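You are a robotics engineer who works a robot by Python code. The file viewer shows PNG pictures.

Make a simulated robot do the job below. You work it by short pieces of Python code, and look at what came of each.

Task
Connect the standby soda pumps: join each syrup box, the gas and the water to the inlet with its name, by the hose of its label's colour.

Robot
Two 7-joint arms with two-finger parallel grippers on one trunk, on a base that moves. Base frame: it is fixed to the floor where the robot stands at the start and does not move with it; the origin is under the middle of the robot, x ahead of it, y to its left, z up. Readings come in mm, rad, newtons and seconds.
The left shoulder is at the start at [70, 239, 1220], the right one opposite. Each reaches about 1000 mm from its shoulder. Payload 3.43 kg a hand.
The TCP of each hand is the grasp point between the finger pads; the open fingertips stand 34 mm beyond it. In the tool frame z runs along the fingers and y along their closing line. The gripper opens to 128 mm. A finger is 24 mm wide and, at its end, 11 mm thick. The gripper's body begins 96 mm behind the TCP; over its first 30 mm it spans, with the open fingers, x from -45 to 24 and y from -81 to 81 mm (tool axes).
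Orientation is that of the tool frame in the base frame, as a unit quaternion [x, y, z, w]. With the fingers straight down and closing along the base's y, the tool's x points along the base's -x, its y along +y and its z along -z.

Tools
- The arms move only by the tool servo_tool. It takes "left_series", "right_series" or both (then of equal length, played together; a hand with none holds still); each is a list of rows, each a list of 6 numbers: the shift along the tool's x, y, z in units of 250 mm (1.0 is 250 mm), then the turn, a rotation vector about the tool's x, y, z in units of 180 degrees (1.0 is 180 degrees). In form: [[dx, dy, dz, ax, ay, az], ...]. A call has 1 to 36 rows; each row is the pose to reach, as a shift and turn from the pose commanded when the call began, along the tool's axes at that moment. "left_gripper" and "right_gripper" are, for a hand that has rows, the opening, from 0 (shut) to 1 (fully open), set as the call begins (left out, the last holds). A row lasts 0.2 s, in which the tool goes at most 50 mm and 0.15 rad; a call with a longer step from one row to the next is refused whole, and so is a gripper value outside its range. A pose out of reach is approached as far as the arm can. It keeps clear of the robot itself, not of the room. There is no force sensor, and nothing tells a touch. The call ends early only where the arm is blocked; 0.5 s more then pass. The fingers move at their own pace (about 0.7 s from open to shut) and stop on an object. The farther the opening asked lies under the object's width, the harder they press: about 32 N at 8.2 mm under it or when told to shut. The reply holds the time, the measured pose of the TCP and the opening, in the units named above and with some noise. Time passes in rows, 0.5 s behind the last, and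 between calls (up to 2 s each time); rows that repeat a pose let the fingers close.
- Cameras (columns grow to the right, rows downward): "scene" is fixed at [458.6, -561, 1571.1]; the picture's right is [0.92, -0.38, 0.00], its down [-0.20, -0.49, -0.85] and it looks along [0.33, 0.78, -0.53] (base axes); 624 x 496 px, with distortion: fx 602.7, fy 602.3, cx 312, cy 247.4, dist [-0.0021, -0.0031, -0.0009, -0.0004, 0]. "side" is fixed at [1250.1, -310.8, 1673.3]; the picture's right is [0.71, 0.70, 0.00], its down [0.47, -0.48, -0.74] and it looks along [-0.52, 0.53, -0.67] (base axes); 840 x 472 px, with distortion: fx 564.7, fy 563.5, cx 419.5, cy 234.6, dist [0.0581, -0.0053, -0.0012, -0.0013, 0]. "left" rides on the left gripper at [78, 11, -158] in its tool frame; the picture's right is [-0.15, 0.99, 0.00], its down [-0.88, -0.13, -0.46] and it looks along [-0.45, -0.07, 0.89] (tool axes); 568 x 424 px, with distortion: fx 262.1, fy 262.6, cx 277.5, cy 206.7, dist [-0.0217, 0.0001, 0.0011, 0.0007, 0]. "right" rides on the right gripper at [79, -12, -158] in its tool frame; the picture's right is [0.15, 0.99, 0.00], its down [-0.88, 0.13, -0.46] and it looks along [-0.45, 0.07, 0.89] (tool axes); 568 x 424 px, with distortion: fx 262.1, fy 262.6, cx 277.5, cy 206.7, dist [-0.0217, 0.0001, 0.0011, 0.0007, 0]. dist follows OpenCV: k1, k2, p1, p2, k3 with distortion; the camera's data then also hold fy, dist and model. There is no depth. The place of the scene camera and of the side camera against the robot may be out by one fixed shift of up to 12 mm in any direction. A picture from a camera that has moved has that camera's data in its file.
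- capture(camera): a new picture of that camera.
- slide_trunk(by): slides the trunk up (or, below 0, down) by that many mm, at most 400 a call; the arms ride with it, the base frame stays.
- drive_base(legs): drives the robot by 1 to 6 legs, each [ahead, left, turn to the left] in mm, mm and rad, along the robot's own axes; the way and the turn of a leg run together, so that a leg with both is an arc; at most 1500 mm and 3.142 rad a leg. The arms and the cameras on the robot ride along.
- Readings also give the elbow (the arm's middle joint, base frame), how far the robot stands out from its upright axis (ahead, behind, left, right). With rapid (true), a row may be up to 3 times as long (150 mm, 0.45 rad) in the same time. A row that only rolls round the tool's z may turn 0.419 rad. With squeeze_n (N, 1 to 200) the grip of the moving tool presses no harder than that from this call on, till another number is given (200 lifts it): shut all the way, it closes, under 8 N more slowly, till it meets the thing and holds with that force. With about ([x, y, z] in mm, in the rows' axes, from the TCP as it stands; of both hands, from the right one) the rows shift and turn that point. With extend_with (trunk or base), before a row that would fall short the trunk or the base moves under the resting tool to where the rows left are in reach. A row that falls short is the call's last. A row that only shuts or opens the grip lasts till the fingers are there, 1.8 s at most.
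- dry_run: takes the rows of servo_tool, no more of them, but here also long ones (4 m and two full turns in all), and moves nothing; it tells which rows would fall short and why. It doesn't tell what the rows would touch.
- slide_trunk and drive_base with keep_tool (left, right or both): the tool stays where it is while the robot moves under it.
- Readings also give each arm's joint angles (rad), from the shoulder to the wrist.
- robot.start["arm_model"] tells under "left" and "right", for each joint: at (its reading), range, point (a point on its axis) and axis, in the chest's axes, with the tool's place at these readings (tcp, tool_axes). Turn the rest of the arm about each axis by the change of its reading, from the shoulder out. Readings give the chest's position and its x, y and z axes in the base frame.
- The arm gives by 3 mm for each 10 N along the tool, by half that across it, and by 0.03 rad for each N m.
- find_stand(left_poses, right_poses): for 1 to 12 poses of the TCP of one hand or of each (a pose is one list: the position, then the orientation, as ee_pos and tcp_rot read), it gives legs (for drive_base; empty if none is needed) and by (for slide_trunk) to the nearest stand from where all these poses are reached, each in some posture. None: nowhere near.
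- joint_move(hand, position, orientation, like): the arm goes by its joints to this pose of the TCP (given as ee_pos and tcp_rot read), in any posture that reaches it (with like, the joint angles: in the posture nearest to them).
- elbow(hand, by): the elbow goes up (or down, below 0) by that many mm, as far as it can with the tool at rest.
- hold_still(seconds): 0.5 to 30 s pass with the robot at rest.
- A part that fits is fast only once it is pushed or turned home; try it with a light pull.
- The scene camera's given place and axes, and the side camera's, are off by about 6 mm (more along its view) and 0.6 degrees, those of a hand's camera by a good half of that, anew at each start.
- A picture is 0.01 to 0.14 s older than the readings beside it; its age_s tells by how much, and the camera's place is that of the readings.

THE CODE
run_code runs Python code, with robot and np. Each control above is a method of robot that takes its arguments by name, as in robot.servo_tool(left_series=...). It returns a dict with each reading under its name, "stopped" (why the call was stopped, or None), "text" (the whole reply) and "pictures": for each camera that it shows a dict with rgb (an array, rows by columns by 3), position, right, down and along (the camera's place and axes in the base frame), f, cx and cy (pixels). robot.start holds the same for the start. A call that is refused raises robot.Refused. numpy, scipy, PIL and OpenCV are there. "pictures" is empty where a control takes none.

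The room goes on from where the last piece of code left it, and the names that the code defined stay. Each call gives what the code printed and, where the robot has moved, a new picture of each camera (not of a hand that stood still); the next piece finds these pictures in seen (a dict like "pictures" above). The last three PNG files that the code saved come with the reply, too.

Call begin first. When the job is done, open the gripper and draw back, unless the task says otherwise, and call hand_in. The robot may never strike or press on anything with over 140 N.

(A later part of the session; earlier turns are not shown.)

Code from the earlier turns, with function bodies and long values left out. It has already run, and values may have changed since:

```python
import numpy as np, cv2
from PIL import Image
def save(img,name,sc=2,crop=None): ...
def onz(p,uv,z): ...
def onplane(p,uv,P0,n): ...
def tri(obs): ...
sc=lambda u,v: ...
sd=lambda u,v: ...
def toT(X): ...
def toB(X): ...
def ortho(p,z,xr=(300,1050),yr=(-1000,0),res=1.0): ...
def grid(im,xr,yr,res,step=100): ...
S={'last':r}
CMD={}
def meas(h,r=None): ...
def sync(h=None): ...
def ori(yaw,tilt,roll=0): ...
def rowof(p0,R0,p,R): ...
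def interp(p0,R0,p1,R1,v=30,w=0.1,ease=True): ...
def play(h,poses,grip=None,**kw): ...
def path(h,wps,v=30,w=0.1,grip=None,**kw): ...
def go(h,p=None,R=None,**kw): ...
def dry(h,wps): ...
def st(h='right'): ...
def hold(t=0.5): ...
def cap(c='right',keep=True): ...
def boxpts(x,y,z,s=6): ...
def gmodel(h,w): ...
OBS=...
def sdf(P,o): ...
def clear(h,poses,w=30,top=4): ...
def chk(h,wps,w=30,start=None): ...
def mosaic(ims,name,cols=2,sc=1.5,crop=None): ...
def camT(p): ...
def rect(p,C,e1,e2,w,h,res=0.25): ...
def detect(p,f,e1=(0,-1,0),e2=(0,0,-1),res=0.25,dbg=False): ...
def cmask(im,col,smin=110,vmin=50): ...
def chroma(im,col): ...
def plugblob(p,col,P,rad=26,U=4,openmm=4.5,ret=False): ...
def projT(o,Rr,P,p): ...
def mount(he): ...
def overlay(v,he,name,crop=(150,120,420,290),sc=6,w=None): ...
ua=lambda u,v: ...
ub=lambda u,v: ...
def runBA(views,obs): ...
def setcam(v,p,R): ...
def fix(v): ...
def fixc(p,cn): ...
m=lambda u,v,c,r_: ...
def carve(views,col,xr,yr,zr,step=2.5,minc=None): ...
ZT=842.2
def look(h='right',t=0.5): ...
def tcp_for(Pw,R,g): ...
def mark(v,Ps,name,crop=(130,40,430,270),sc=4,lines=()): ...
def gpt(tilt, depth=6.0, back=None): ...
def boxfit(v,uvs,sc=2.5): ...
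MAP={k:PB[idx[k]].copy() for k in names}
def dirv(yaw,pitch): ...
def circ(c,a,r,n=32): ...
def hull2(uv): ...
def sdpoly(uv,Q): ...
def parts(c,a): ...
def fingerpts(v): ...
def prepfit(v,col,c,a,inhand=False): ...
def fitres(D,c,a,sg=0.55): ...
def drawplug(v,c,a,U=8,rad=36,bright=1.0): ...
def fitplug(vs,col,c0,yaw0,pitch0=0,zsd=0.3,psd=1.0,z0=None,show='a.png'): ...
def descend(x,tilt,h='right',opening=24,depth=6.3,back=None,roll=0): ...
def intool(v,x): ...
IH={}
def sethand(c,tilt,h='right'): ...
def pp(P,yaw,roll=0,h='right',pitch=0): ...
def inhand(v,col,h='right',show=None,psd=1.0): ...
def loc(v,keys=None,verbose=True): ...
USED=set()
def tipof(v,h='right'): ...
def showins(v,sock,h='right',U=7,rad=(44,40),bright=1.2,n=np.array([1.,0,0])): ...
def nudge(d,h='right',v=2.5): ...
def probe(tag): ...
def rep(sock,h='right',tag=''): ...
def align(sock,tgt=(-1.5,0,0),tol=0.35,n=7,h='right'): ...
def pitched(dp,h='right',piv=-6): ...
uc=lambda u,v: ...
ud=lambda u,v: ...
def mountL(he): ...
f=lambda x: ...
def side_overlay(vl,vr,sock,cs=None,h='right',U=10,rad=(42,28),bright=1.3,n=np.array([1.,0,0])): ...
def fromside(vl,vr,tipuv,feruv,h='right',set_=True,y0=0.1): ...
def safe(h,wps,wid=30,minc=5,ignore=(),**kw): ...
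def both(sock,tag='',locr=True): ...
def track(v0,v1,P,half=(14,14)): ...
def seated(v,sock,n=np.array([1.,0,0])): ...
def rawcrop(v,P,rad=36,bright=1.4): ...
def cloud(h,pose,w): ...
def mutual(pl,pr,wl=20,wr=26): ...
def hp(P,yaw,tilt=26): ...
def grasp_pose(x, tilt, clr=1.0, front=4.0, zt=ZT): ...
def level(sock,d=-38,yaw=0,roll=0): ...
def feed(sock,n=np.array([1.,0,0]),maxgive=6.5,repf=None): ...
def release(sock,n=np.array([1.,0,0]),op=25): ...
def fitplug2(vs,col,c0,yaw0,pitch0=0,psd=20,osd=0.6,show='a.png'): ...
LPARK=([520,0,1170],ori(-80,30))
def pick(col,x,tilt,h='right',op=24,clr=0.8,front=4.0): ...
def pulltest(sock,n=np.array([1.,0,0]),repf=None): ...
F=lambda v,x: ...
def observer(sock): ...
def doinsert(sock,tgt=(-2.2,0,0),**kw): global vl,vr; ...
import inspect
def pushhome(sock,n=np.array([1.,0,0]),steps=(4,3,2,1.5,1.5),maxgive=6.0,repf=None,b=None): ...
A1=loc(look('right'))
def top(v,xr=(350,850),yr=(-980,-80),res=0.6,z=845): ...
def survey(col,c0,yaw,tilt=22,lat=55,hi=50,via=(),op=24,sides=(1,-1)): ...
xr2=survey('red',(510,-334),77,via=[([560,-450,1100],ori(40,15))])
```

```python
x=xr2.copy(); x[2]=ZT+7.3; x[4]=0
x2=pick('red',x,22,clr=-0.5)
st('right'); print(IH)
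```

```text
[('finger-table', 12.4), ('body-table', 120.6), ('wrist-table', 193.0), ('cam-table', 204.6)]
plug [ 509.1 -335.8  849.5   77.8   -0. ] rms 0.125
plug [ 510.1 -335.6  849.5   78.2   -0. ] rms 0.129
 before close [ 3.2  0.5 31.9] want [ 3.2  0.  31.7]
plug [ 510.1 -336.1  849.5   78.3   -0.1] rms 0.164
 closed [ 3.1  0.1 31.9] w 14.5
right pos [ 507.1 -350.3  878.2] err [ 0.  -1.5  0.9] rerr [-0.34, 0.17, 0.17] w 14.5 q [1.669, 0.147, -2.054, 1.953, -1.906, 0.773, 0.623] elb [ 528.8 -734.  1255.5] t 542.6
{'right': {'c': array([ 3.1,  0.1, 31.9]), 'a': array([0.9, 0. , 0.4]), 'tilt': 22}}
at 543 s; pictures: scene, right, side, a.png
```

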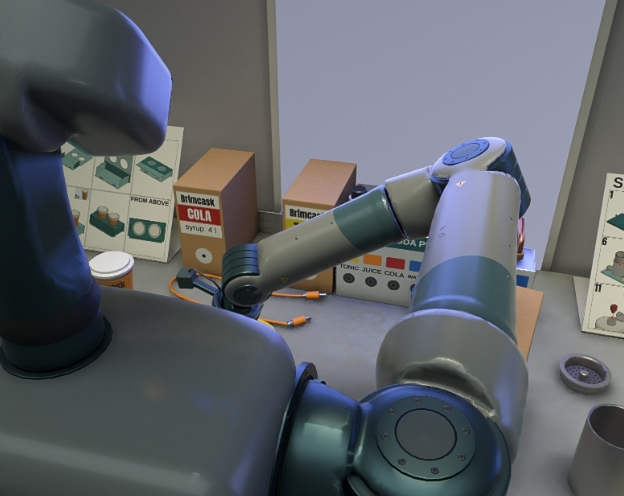

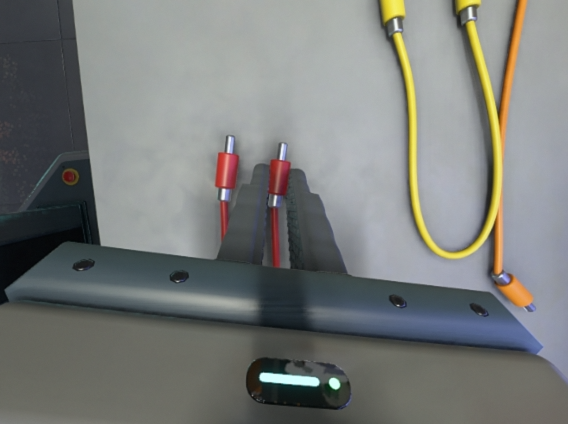

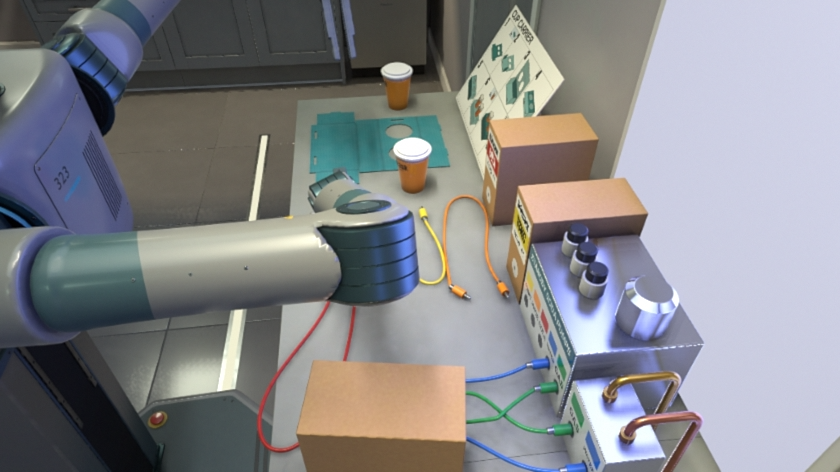

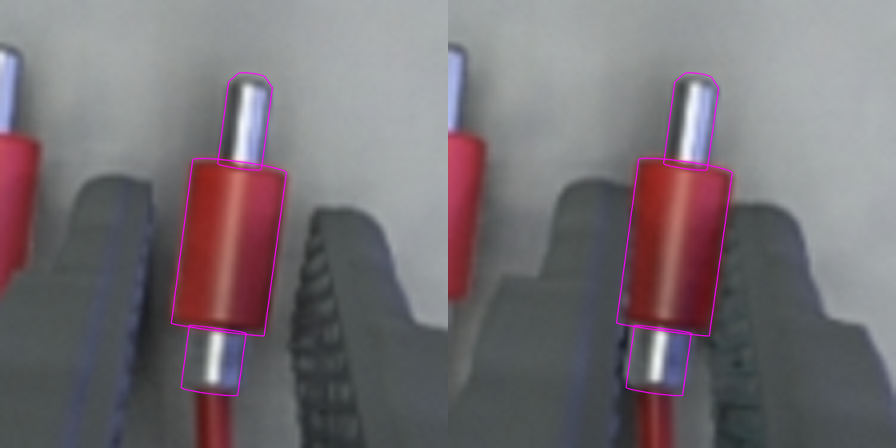

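```python
safe('right',[pp([514,-325,880],78),pp([540,-290,930],70),pp([620,-330,950],50),pp([710,-430,950],28)],15,ignore=('finger-table',),v=16,w=0.07)
sd1=fixc(cap('side'),'side')
safe('right',[pp([750,-530,925],10),pp([760,-595,895],0),pp(MAP['iC']+[-38,0,0],0)],15,v=16,w=0.07)
st('right')
observer('iC')
vr,vl,e=both('iC')
Image.fromarray(side_overlay(vl,vr,'iC')).save('a.png'); Image.fromarray(showins(vr,'iC')).save('b.png'); save(sd1['rgb'],'c.png',1)
```

```text
[('finger-table', 9.4), ('finger-tonic', 86.9), ('finger-pump', 99.4), ('body-tonic', 99.5)]
[('finger-pump', 28.8), ('finger-table', 37.4), ('cam-pumptop', 56.5), ('finger-tonic', 62.5)]
right pos [ 759.8 -607.6  917.6] err [-0.1  1.   2. ] rerr [-0.11, -0.12, 0.1] w 14.5 q [1.763, 0.45, -2.136, 1.611, -1.826, 0.949, 1.323] elb [ 501.8 -866.6 1286.9] t 554.6
[293.5, 100.6]
[('body-cola', 77.3), ('finger-tonic', 92.0), ('finger-table', 92.4), ('body-tonic', 97.0)]
left pos [ 689.3 -396.9  964.9] err [-0.7 -3.2 -0.1] rerr [-0.03, -0.14, -0.16] w 21.9 q [1.508, 0.724, -1.782, 1.726, -1.194, 0.48, -0.593] elb [ 418.7   36.3 1197.2] t 559.8
 tip-sock [-10.27, -0.49, 0.4] give [0.4, -0.7, 0.4] rot [0.05, -0.0, 0.22] w 14.5
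at 560 s; pictures: scene, right, left, side, a.png, b.png, c.png
```

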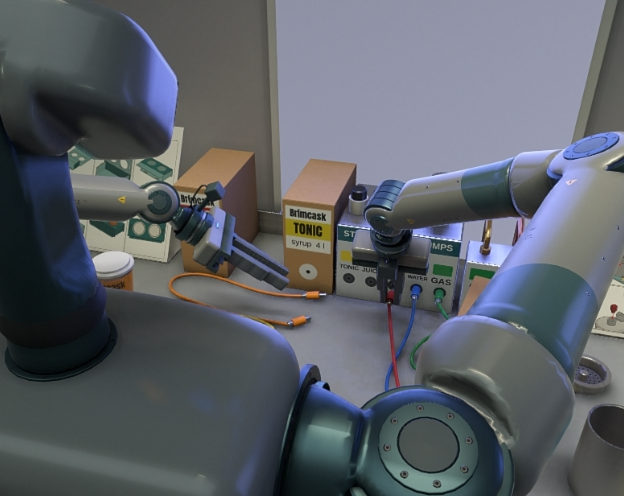

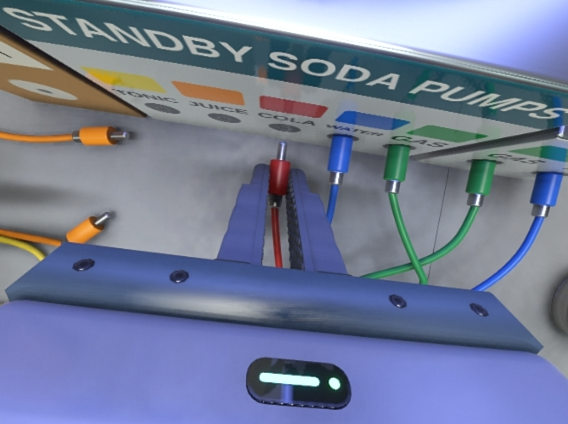

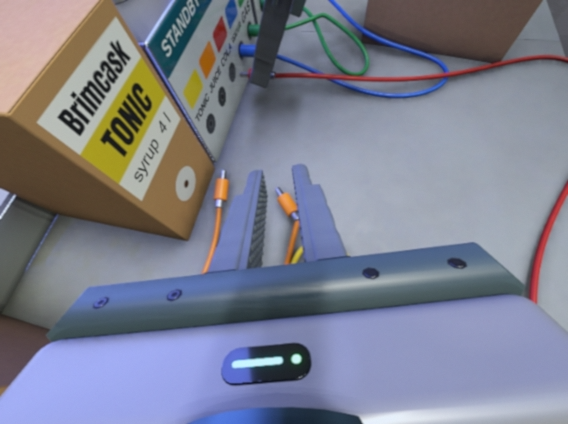

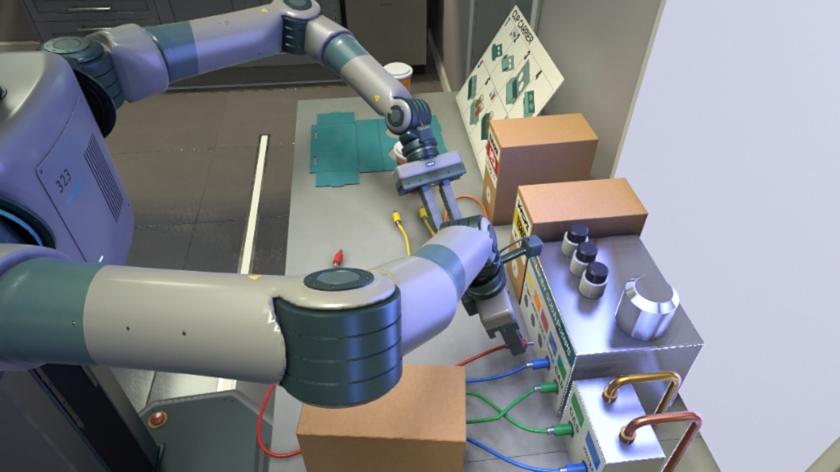

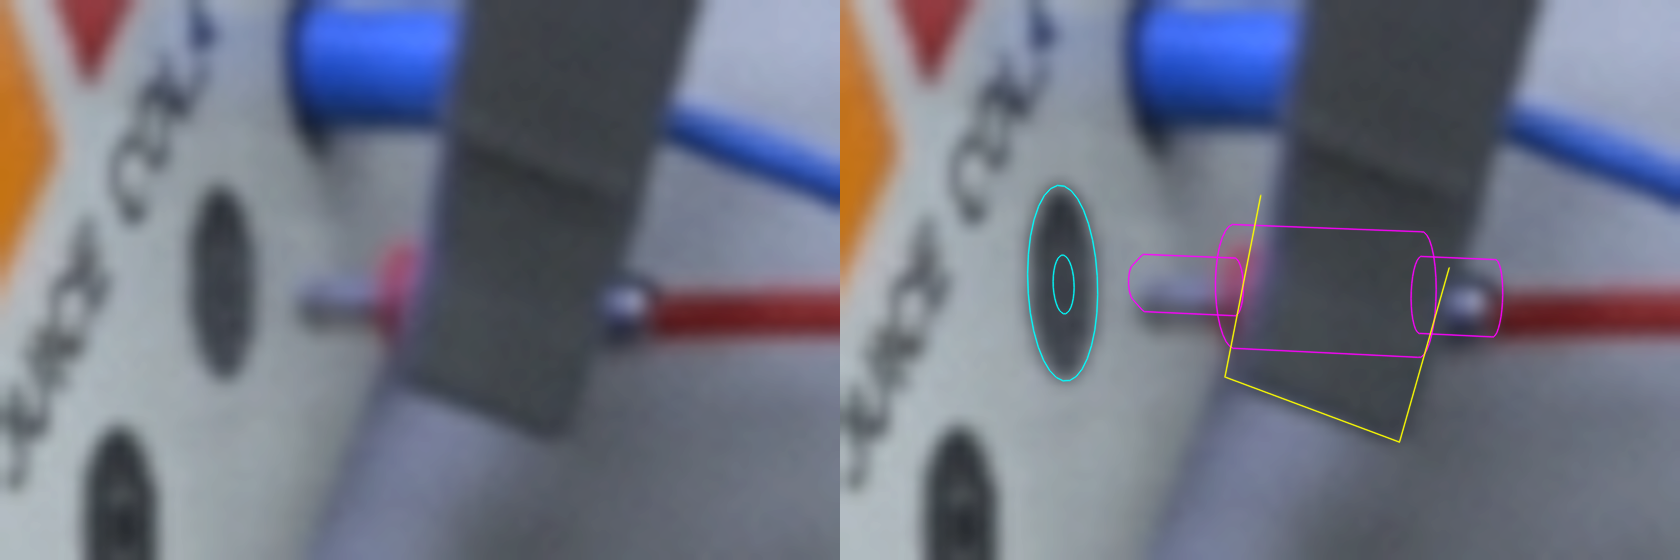

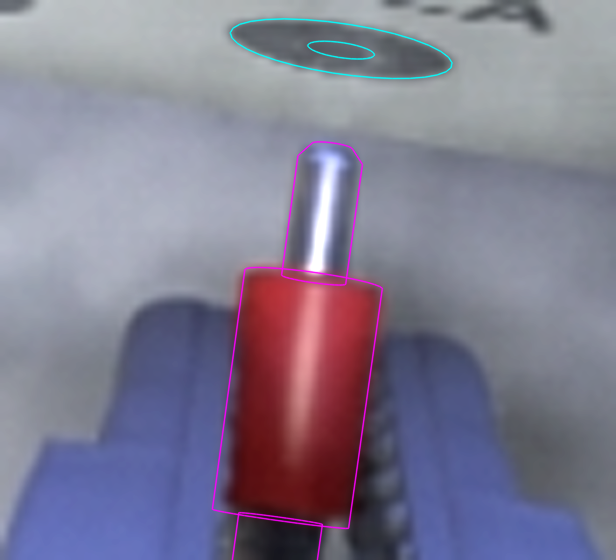

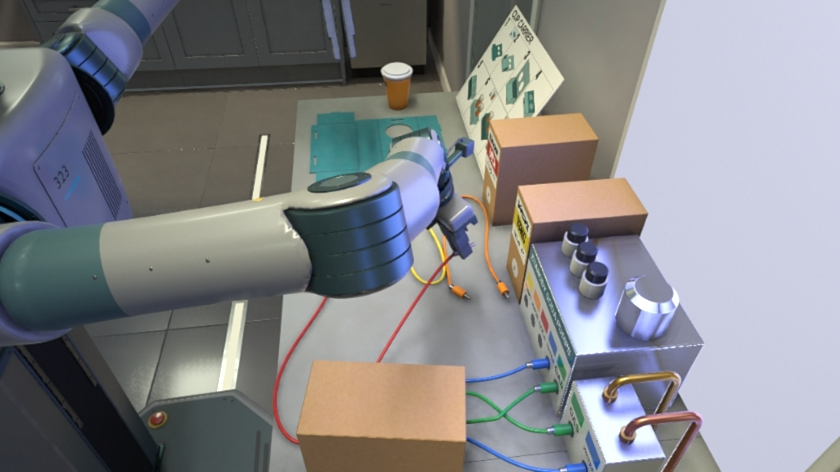

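```python
fromside(vl,vr,(297,300),(658,312))
Image.fromarray(side_overlay(vl,vr,'iC')).save('a.png'); Image.fromarray(showins(vr,'iC')).save('b.png')
print(tipof(vr)-MAP['iC'])
```

```text
tip [27.7  0.1 44.8] fer [-19.3   0.1  25.1] L 51.0 tilt 22.8 c [ 2.2  0.1 34.1]
[-10.3  -0.5  -2.4]
at 560 s; pictures: a.png, b.png
```

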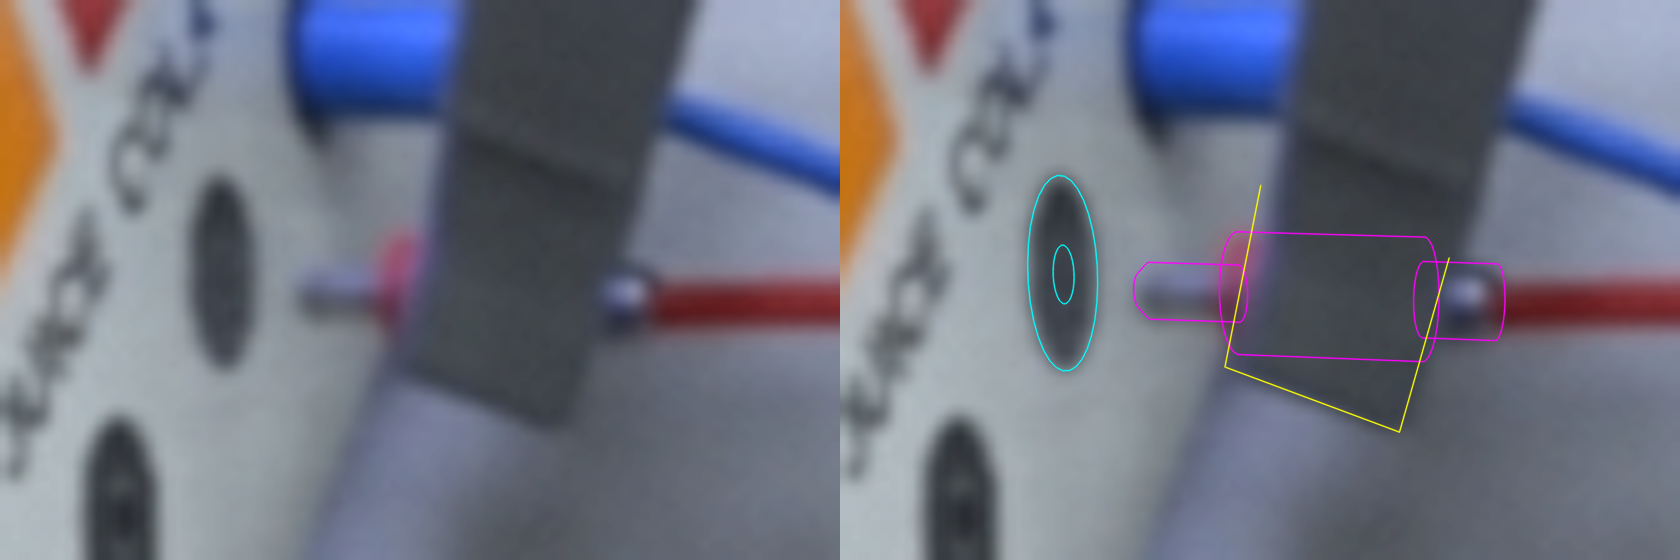

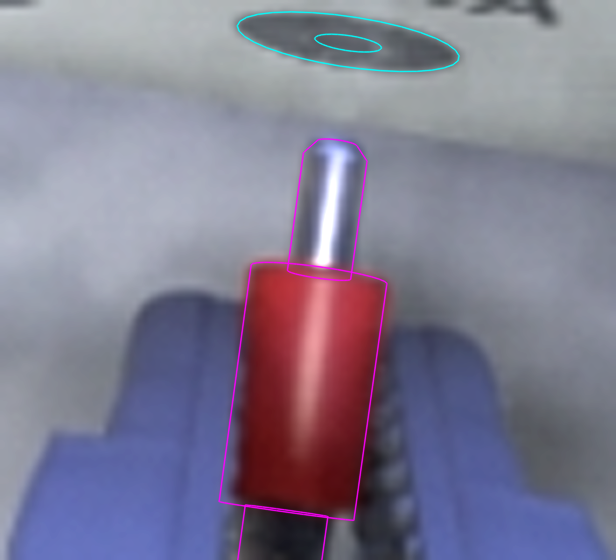

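```python
def enter(sock,n=np.array([1.,0,0]),repf=None):
    repf=repf or rep
    v,e=repf(sock,tag='start'); b=(v['tool'][0]-CMD['right'][0])@n; S['b']=b; S['g0']=v['tool'][0]-CMD['right'][0]
    give=lambda v:b-(v['tool'][0]-CMD['right'][0])@n
    nudge(n*(3.5-e@n),v=3.2); v,e=repf(sock,tag='entry'); lat=np.cross([0,0,1.],n)
    if e@n<2.3:
        for k in range(2):
            p,R=CMD['right']; p=p+n*(0.6 if give(v)<2 else 0); r_=1.1+0.7*k
            play('right',[(p+r_*(np.cos(t)*np.array([0,0,1.])+np.sin(t)*lat),R) for t in np.linspace(0,2*np.pi,8,endpoint=False)]+[(p,R)])
            v,e=repf(sock,tag='wiggle')
            if e@n>=2.3: break
        else:
            print('NOT ENTERED'); nudge(-n*6.5,v=3); return None
    USED.add(sock)
    nudge(n*(9.5-e@n-give(v)),v=2); v,e=repf(sock,tag='in9'); print('   give',round(give(v),1))
    return v,e,give(v)
level('iC',-33); align('iC',(-2.2,0,0.3),tol=0.35); vr,vl,e=both('iC'); i1=side_overlay(vl,vr,'iC'); j1=showins(vr,'iC')
r_=enter('iC')
vr,vl,e=both('iC'); Image.fromarray(np.vstack([i1,side_overlay(vl,vr,'iC')])).save('b.png'); mosaic([j1,showins(vr,'iC')],'c.png',2,0.8)
```

```text
al tip-sock [-6.19, 1.2, 0.52] give [-0.1, 0.3, 0.9] rot [0.19, -0.0, 0.13] w 14.5
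  al tip-sock [-2.29, 1.05, 0.21] give [0.2, 1.0, 0.7] rot [0.26, -0.06, 0.18] w 14.5
  al tip-sock [-2.28, -0.73, 0.13] give [0.2, 0.0, 0.6] rot [0.24, -0.02, 0.14] w 14.5
  al tip-sock [-2.13, -0.41, -0.13] give [0.2, -0.2, 0.2] rot [0.24, -0.01, 0.15] w 14.5
  al tip-sock [-2.14, -0.42, -0.08] give [0.3, -0.5, -0.0] rot [0.24, -0.01, 0.15] w 14.5
  al tip-sock [-2.05, -0.41, 1.21] give [0.5, -0.8, 1.0] rot [0.17, 0.02, 0.15] w 14.5
  al tip-sock [-2.03, 0.64, 0.04] give [0.6, -0.1, 0.5] rot [0.16, 0.0, 0.25] w 14.5
  al tip-sock [-2.51, -0.25, -0.43] give [0.3, -0.5, -0.2] rot [0.22, 0.0, 0.19] w 14.5
 tip-sock [-2.5, -0.28, -0.48] give [0.3, -0.5, -0.2] rot [0.21, 0.01, 0.19] w 14.5
start tip-sock [-2.51, -0.28, -0.47] give [0.3, -0.5, -0.2] rot [0.21, 0.01, 0.19] w 14.5
entry tip-sock [1.54, 0.23, 0.93] give [-1.6, 0.1, 1.2] rot [0.17, 0.1, 0.1] w 14.5
wiggle tip-sock [3.54, 0.03, 1.39] give [-0.3, -0.2, 1.6] rot [0.21, -0.06, 0.14] w 14.5
in9 tip-sock [7.28, 0.32, 1.31] give [-1.9, 0.1, 1.6] rot [0.14, 0.06, 0.19] w 14.5
   give 2.2
 tip-sock [7.33, 0.34, 1.26] give [-1.8, 0.1, 1.6] rot [0.16, 0.1, 0.21] w 14.5
at 576 s; pictures: scene, right, side, b.png, c.png
```

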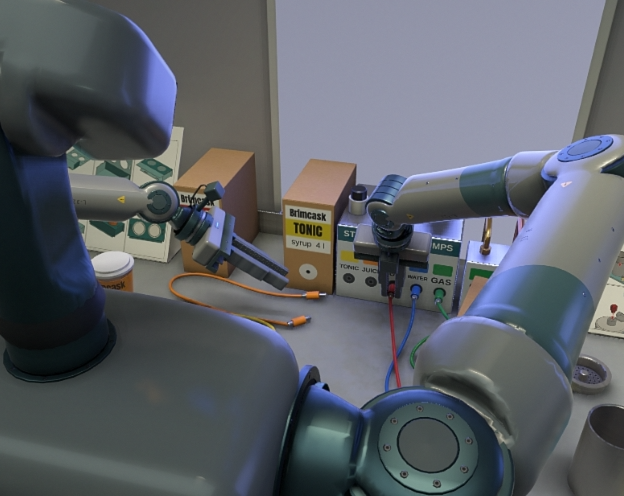

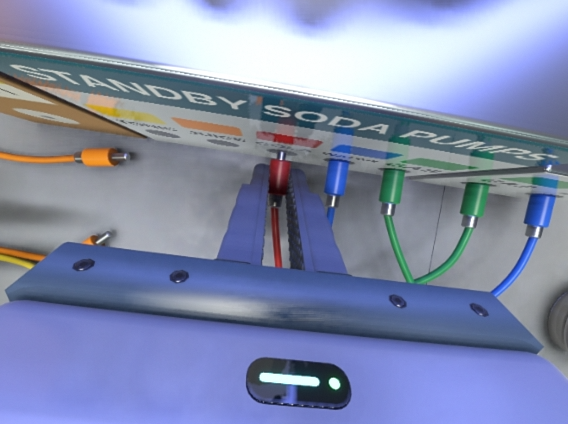

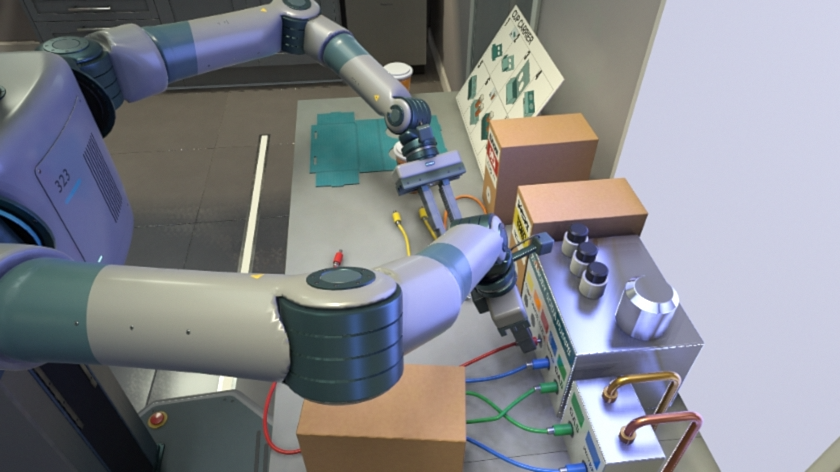

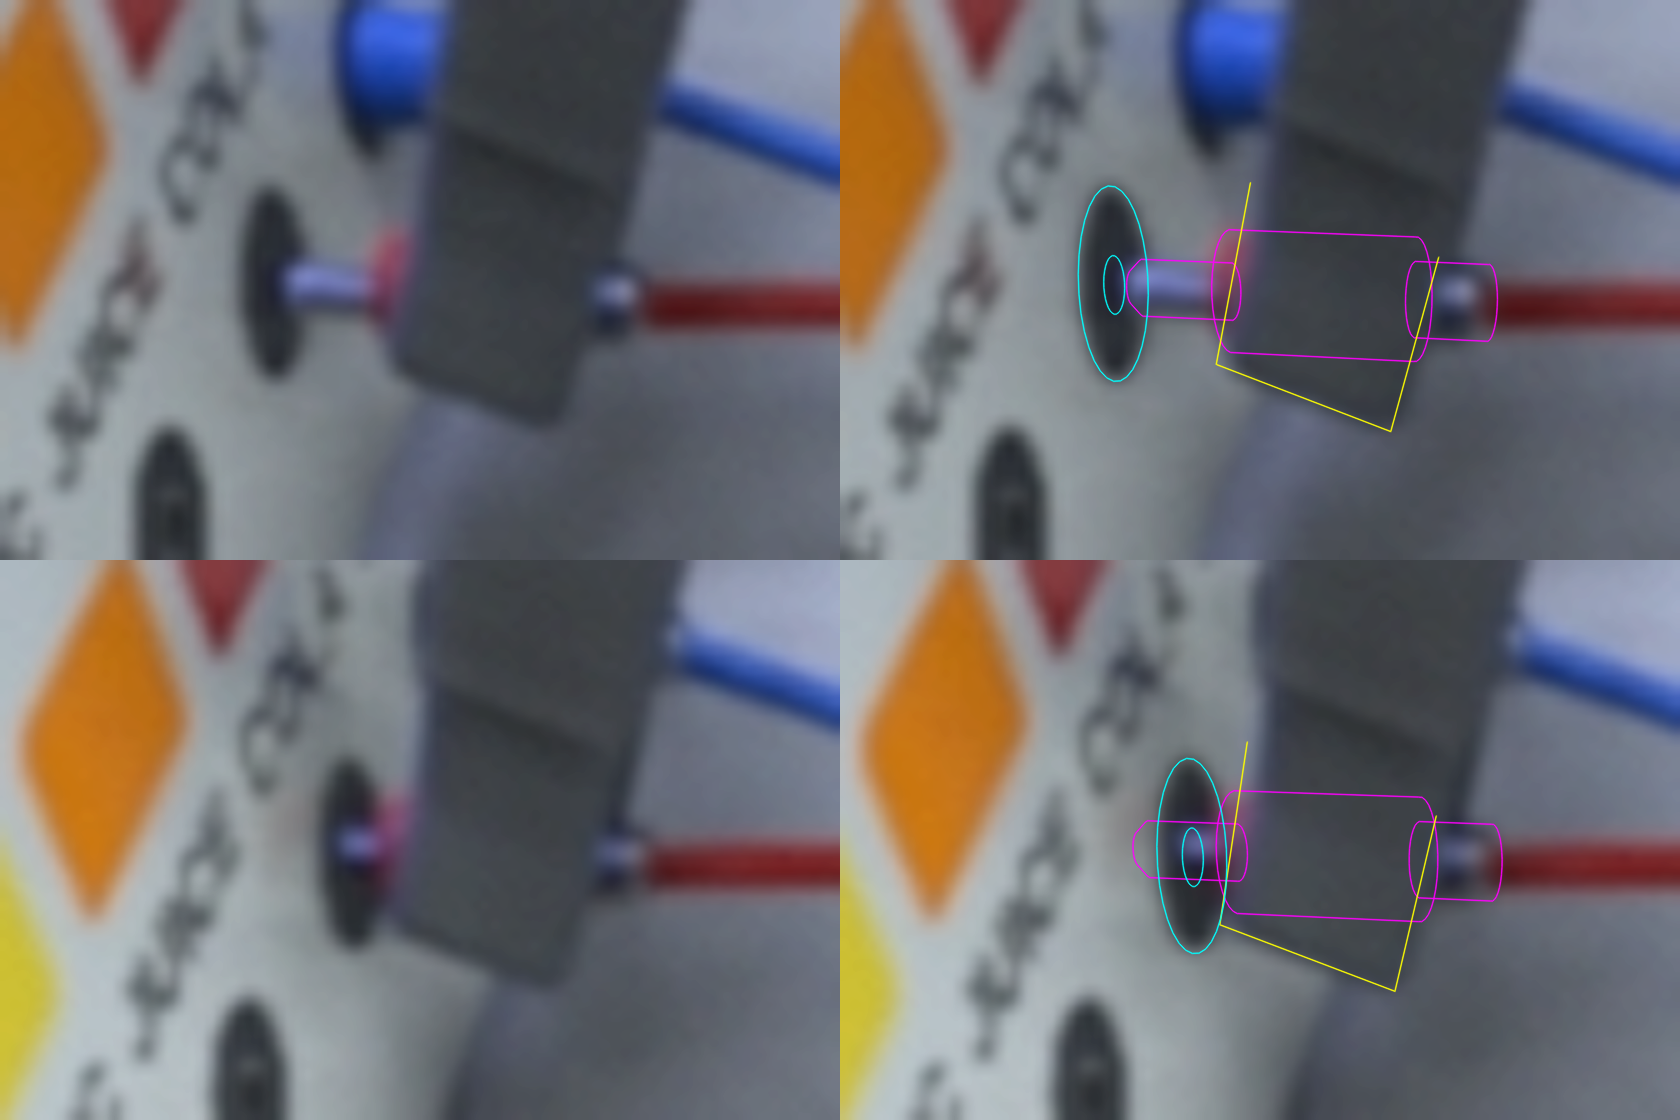

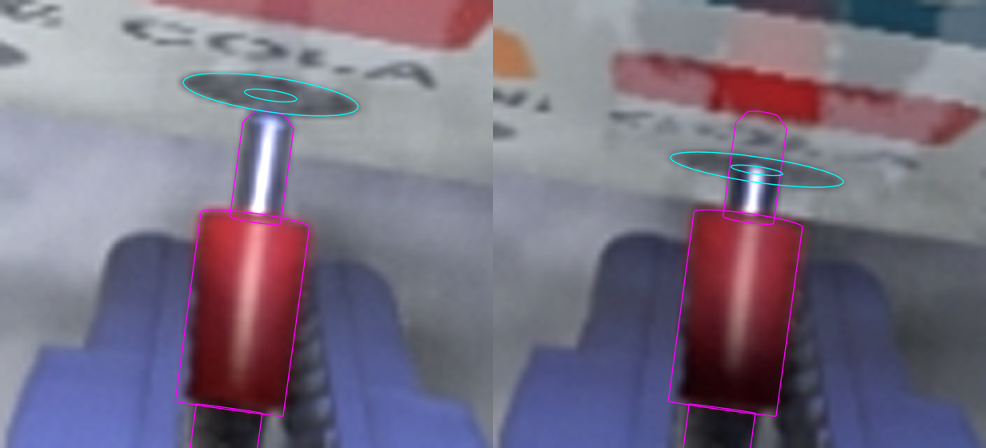

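```python
nudge([0,0.2,0.9],v=2)
v=pushhome('iC',steps=(5,3,2,1.5,1.5),b=0.3,maxgive=5.8)
vl=loc(fix(cap('left')),verbose=False)
Image.fromarray(side_overlay(vl,v,'iC')).save('a.png'); Image.fromarray(showins(v,'iC')).save('b.png')
```

```text
start tip-sock [7.52, 0.29, 1.11] give [-1.6, -0.2, 0.6] rot [0.2, 0.21, 0.28] w 14.5
push tip-sock [8.86, -0.13, 2.31] give [-5.0, -0.5, 2.1] rot [0.12, 0.63, 0.2] w 14.5
   give 5.3
push tip-sock [12.64, 0.28, 1.15] give [-4.2, -0.1, 1.0] rot [0.19, 0.63, 0.11] w 14.5
   give 4.5
push tip-sock [12.48, -1.04, 1.78] give [-6.3, -1.3, 1.6] rot [0.05, 0.7, 0.0] w 14.5
   give 6.6
at 581 s; pictures: scene, right, side, a.png, b.png
```

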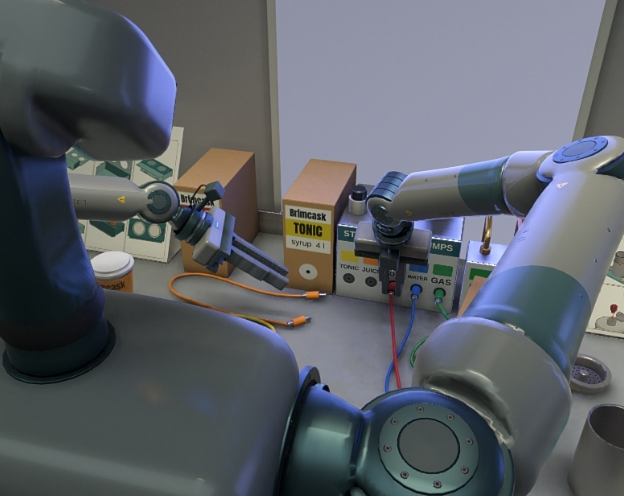

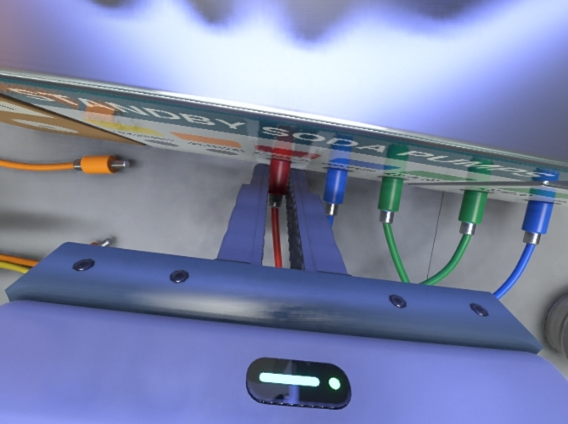

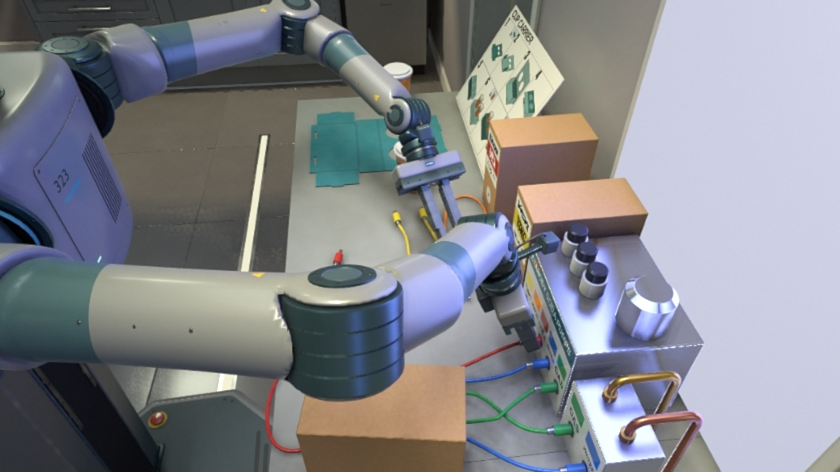

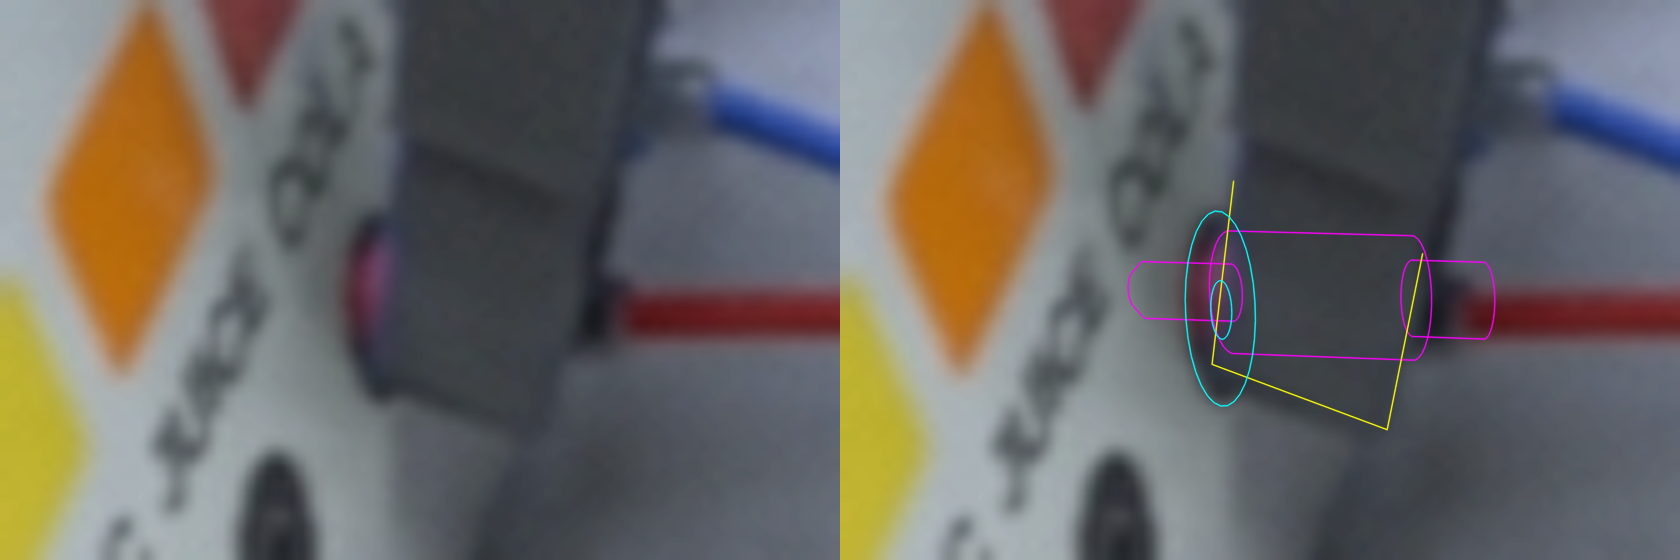

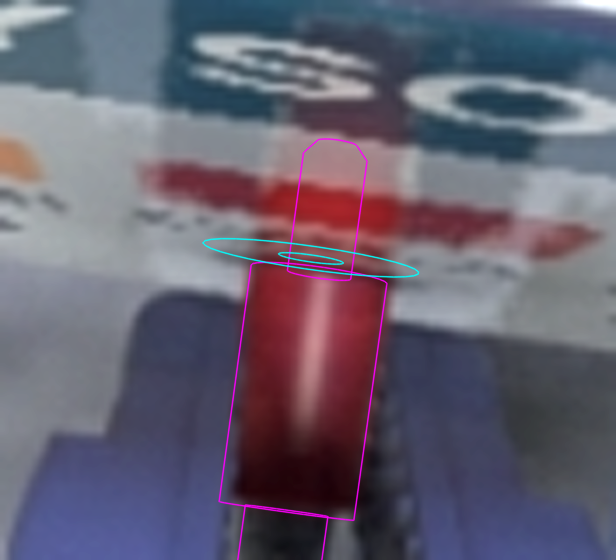

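```python
v,e,gv,b=S['home']; S['home']=(v,e,5.6,b)
pulltest('iC')
vr,vl=release('iC')
```

```text
relax tip-sock [13.86, 0.57, 1.34] give [0.5, 0.3, 0.7] rot [0.13, 0.0, 0.07] w 14.5
pull tip-sock [13.68, 0.08, 1.52] give [2.0, -0.2, 0.7] rot [0.13, -0.17, 0.06] w 14.5
pull give 1.7 plug moved (left cam): relax ([0.15, 0.0, -0.85], 0.93) pull ([0.72, -0.0, -2.54], 0.98)
reseat tip-sock [13.62, -0.6, 1.51] give [-3.7, -0.8, 1.3] rot [0.06, 0.58, -0.01] w 14.5
at 593 s; pictures: scene, right, side, a.png
```

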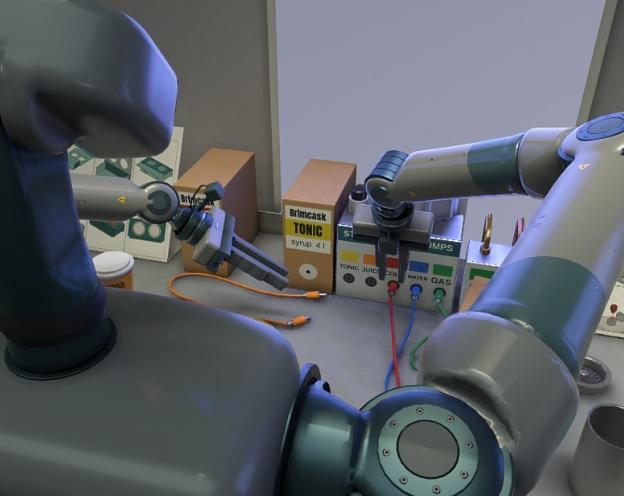

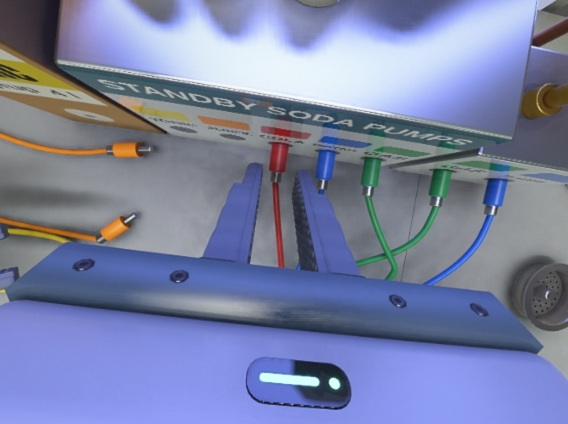

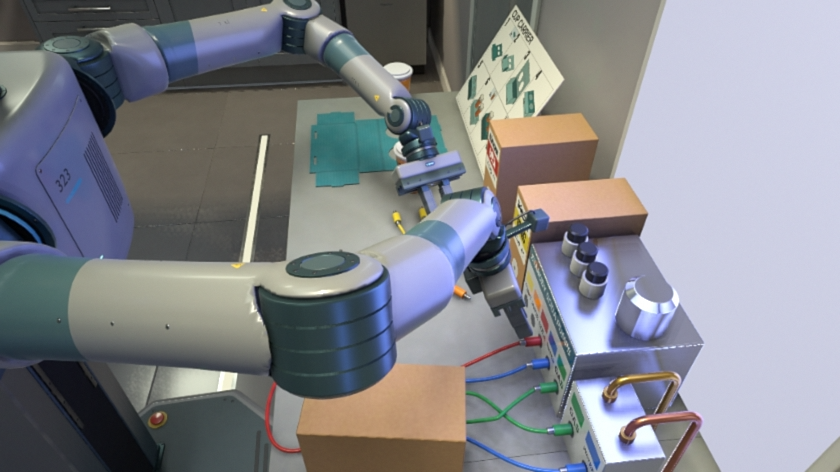

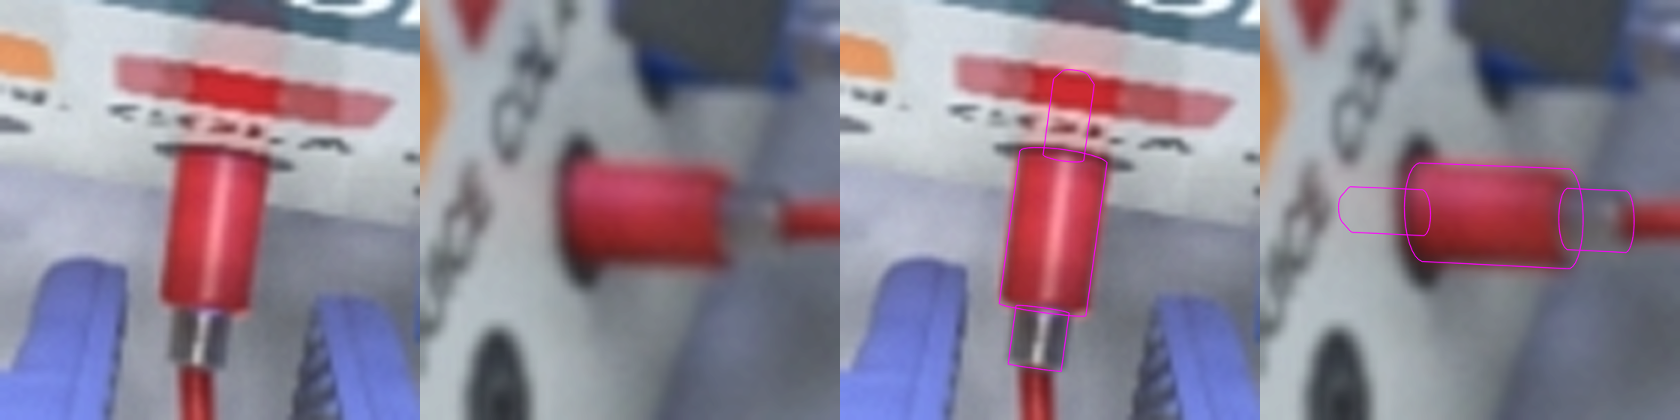

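```python
safe('left',[([620,-209,1080],ori(-72,38)),LPARK],22)
safe('right',[([720,-600,1090],ori(0,15)),([560,-640,1160],ori(0,3))],25)
A1=loc(look('right'))
safe('right',[([500,-760,1160],ori(-10.3,0))],128,grip=1.0)
A2=look('right'); st('right')
mosaic([A1['rgb'],A2['rgb']],'a.png',2,1.6)
Image.fromarray(np.hstack([top(A1,(300,850),(-950,-450),0.7),top(A2,(300,850),(-950,-450),0.7)])).save('b.png')
```

```text
[('body-cola', 77.8), ('finger-tonic', 96.4), ('finger-table', 99.3), ('body-cup', 105.0)]
[('finger-pump', 30.0), ('body-juice', 70.6), ('body-tonic', 84.4), ('finger-pumptop', 89.8)]
 loc: none
[('finger-juice', 78.5), ('finger-canister', 167.3), ('body-juice', 206.8), ('cam-juice', 258.0)]
right pos [ 498.  -761.6 1159.9] err [-2.  -1.6 -0.1] rerr [0.2, -0.12, -0.03] w 127.4 q [2.313, 0.991, -1.991, 2.149, -1.131, 1.543, 1.278] elb [  312.7 -1051.   1391.9] t 605.2
at 605 s; pictures: scene, right, left, side, a.png, b.png
```

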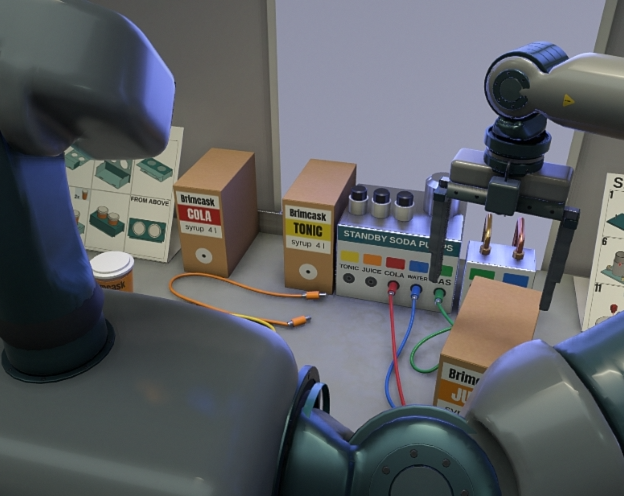

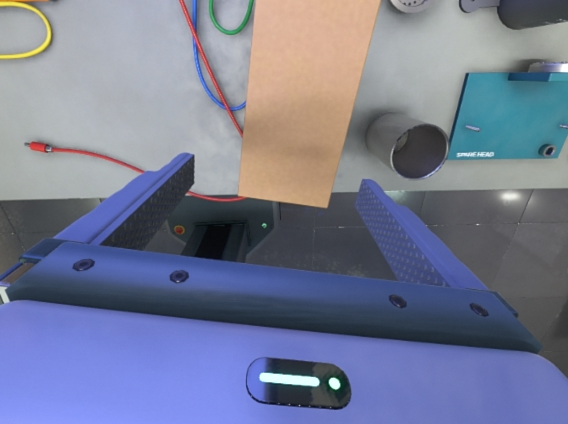

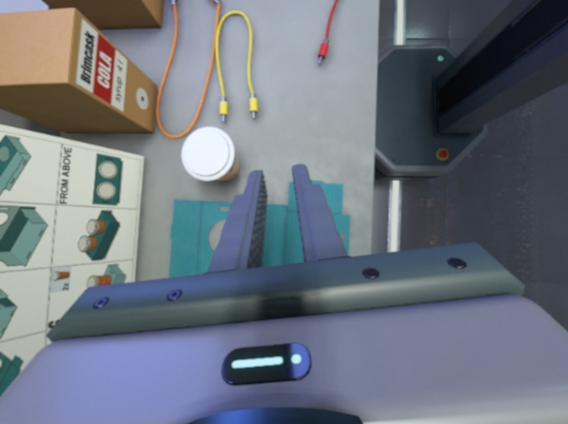

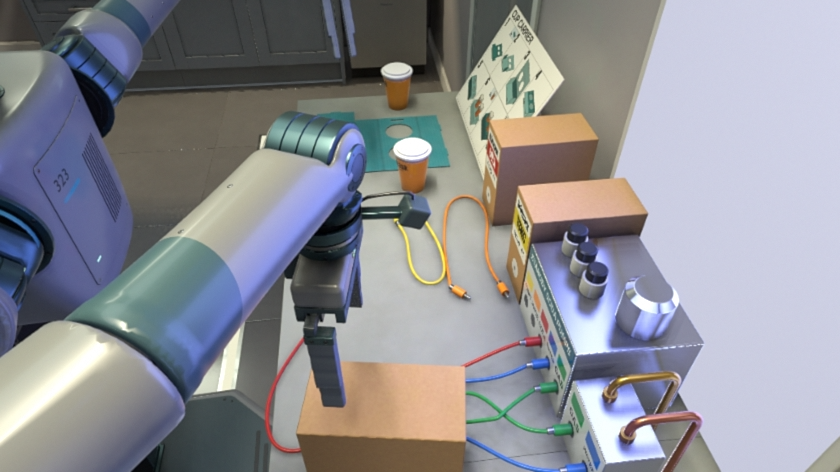

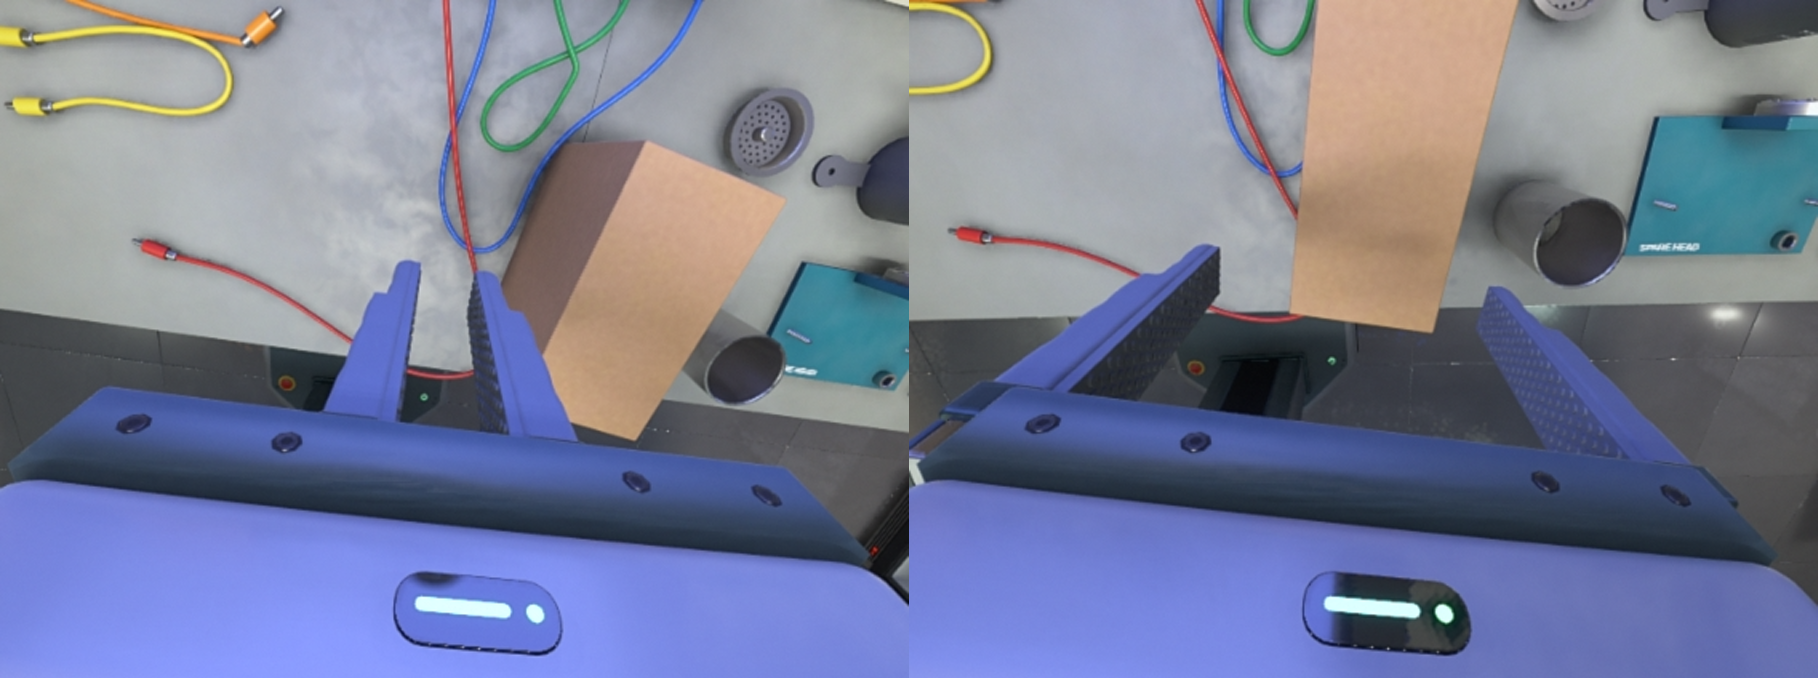

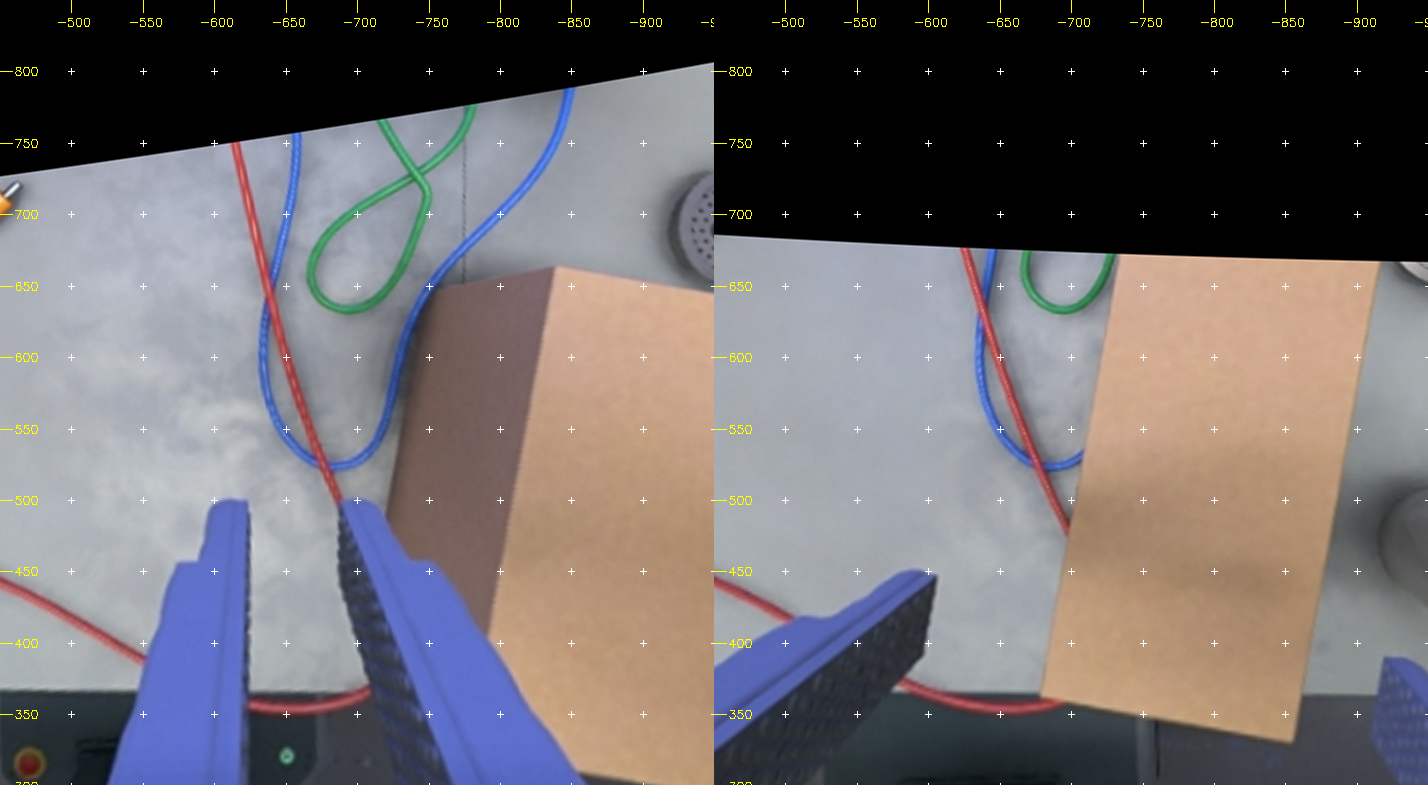

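```python
Rj=ori(-10.3,0); cj=np.array(OBS['juice'][0][:2],float)
safe('right',[([cj[0],cj[1],1110],Rj)],128,v=15); v=look('right'); e=v['tool'][0]-CMD['right'][0]; print(e)
safe('right',[([cj[0]-e[0],cj[1]-e[1],978],Rj)],128,v=14)
v=look('right'); print(v['tool'][0])
play('right',[CMD['right']]*6,grip=0.6,squeeze_n=30); st('right')
J1=look('right'); print(J1['tool'][0])
```

```text
[('finger-juice', 31.2), ('finger-canister', 114.1), ('body-juice', 159.0), ('cam-juice', 208.0)]
[-0.1 -2.2  0.5]
[('finger-juice', 9.3), ('body-juice', 27.0), ('finger-canister', 47.3), ('cam-juice', 76.0)]
[ 538.2 -782.7  978.2]
right pos [ 538.1 -783.4  978.5] err [-0.4 -1.5  0.5] rerr [0.1, -0.06, 0.07] w 103.9 q [1.998, 0.997, -2.161, 2.122, -1.491, 1.26, 1.255] elb [  354.2 -1050.8  1315.5] t 613.1
[ 538.1 -783.2  978.2]
at 614 s; pictures: scene, right, side
```

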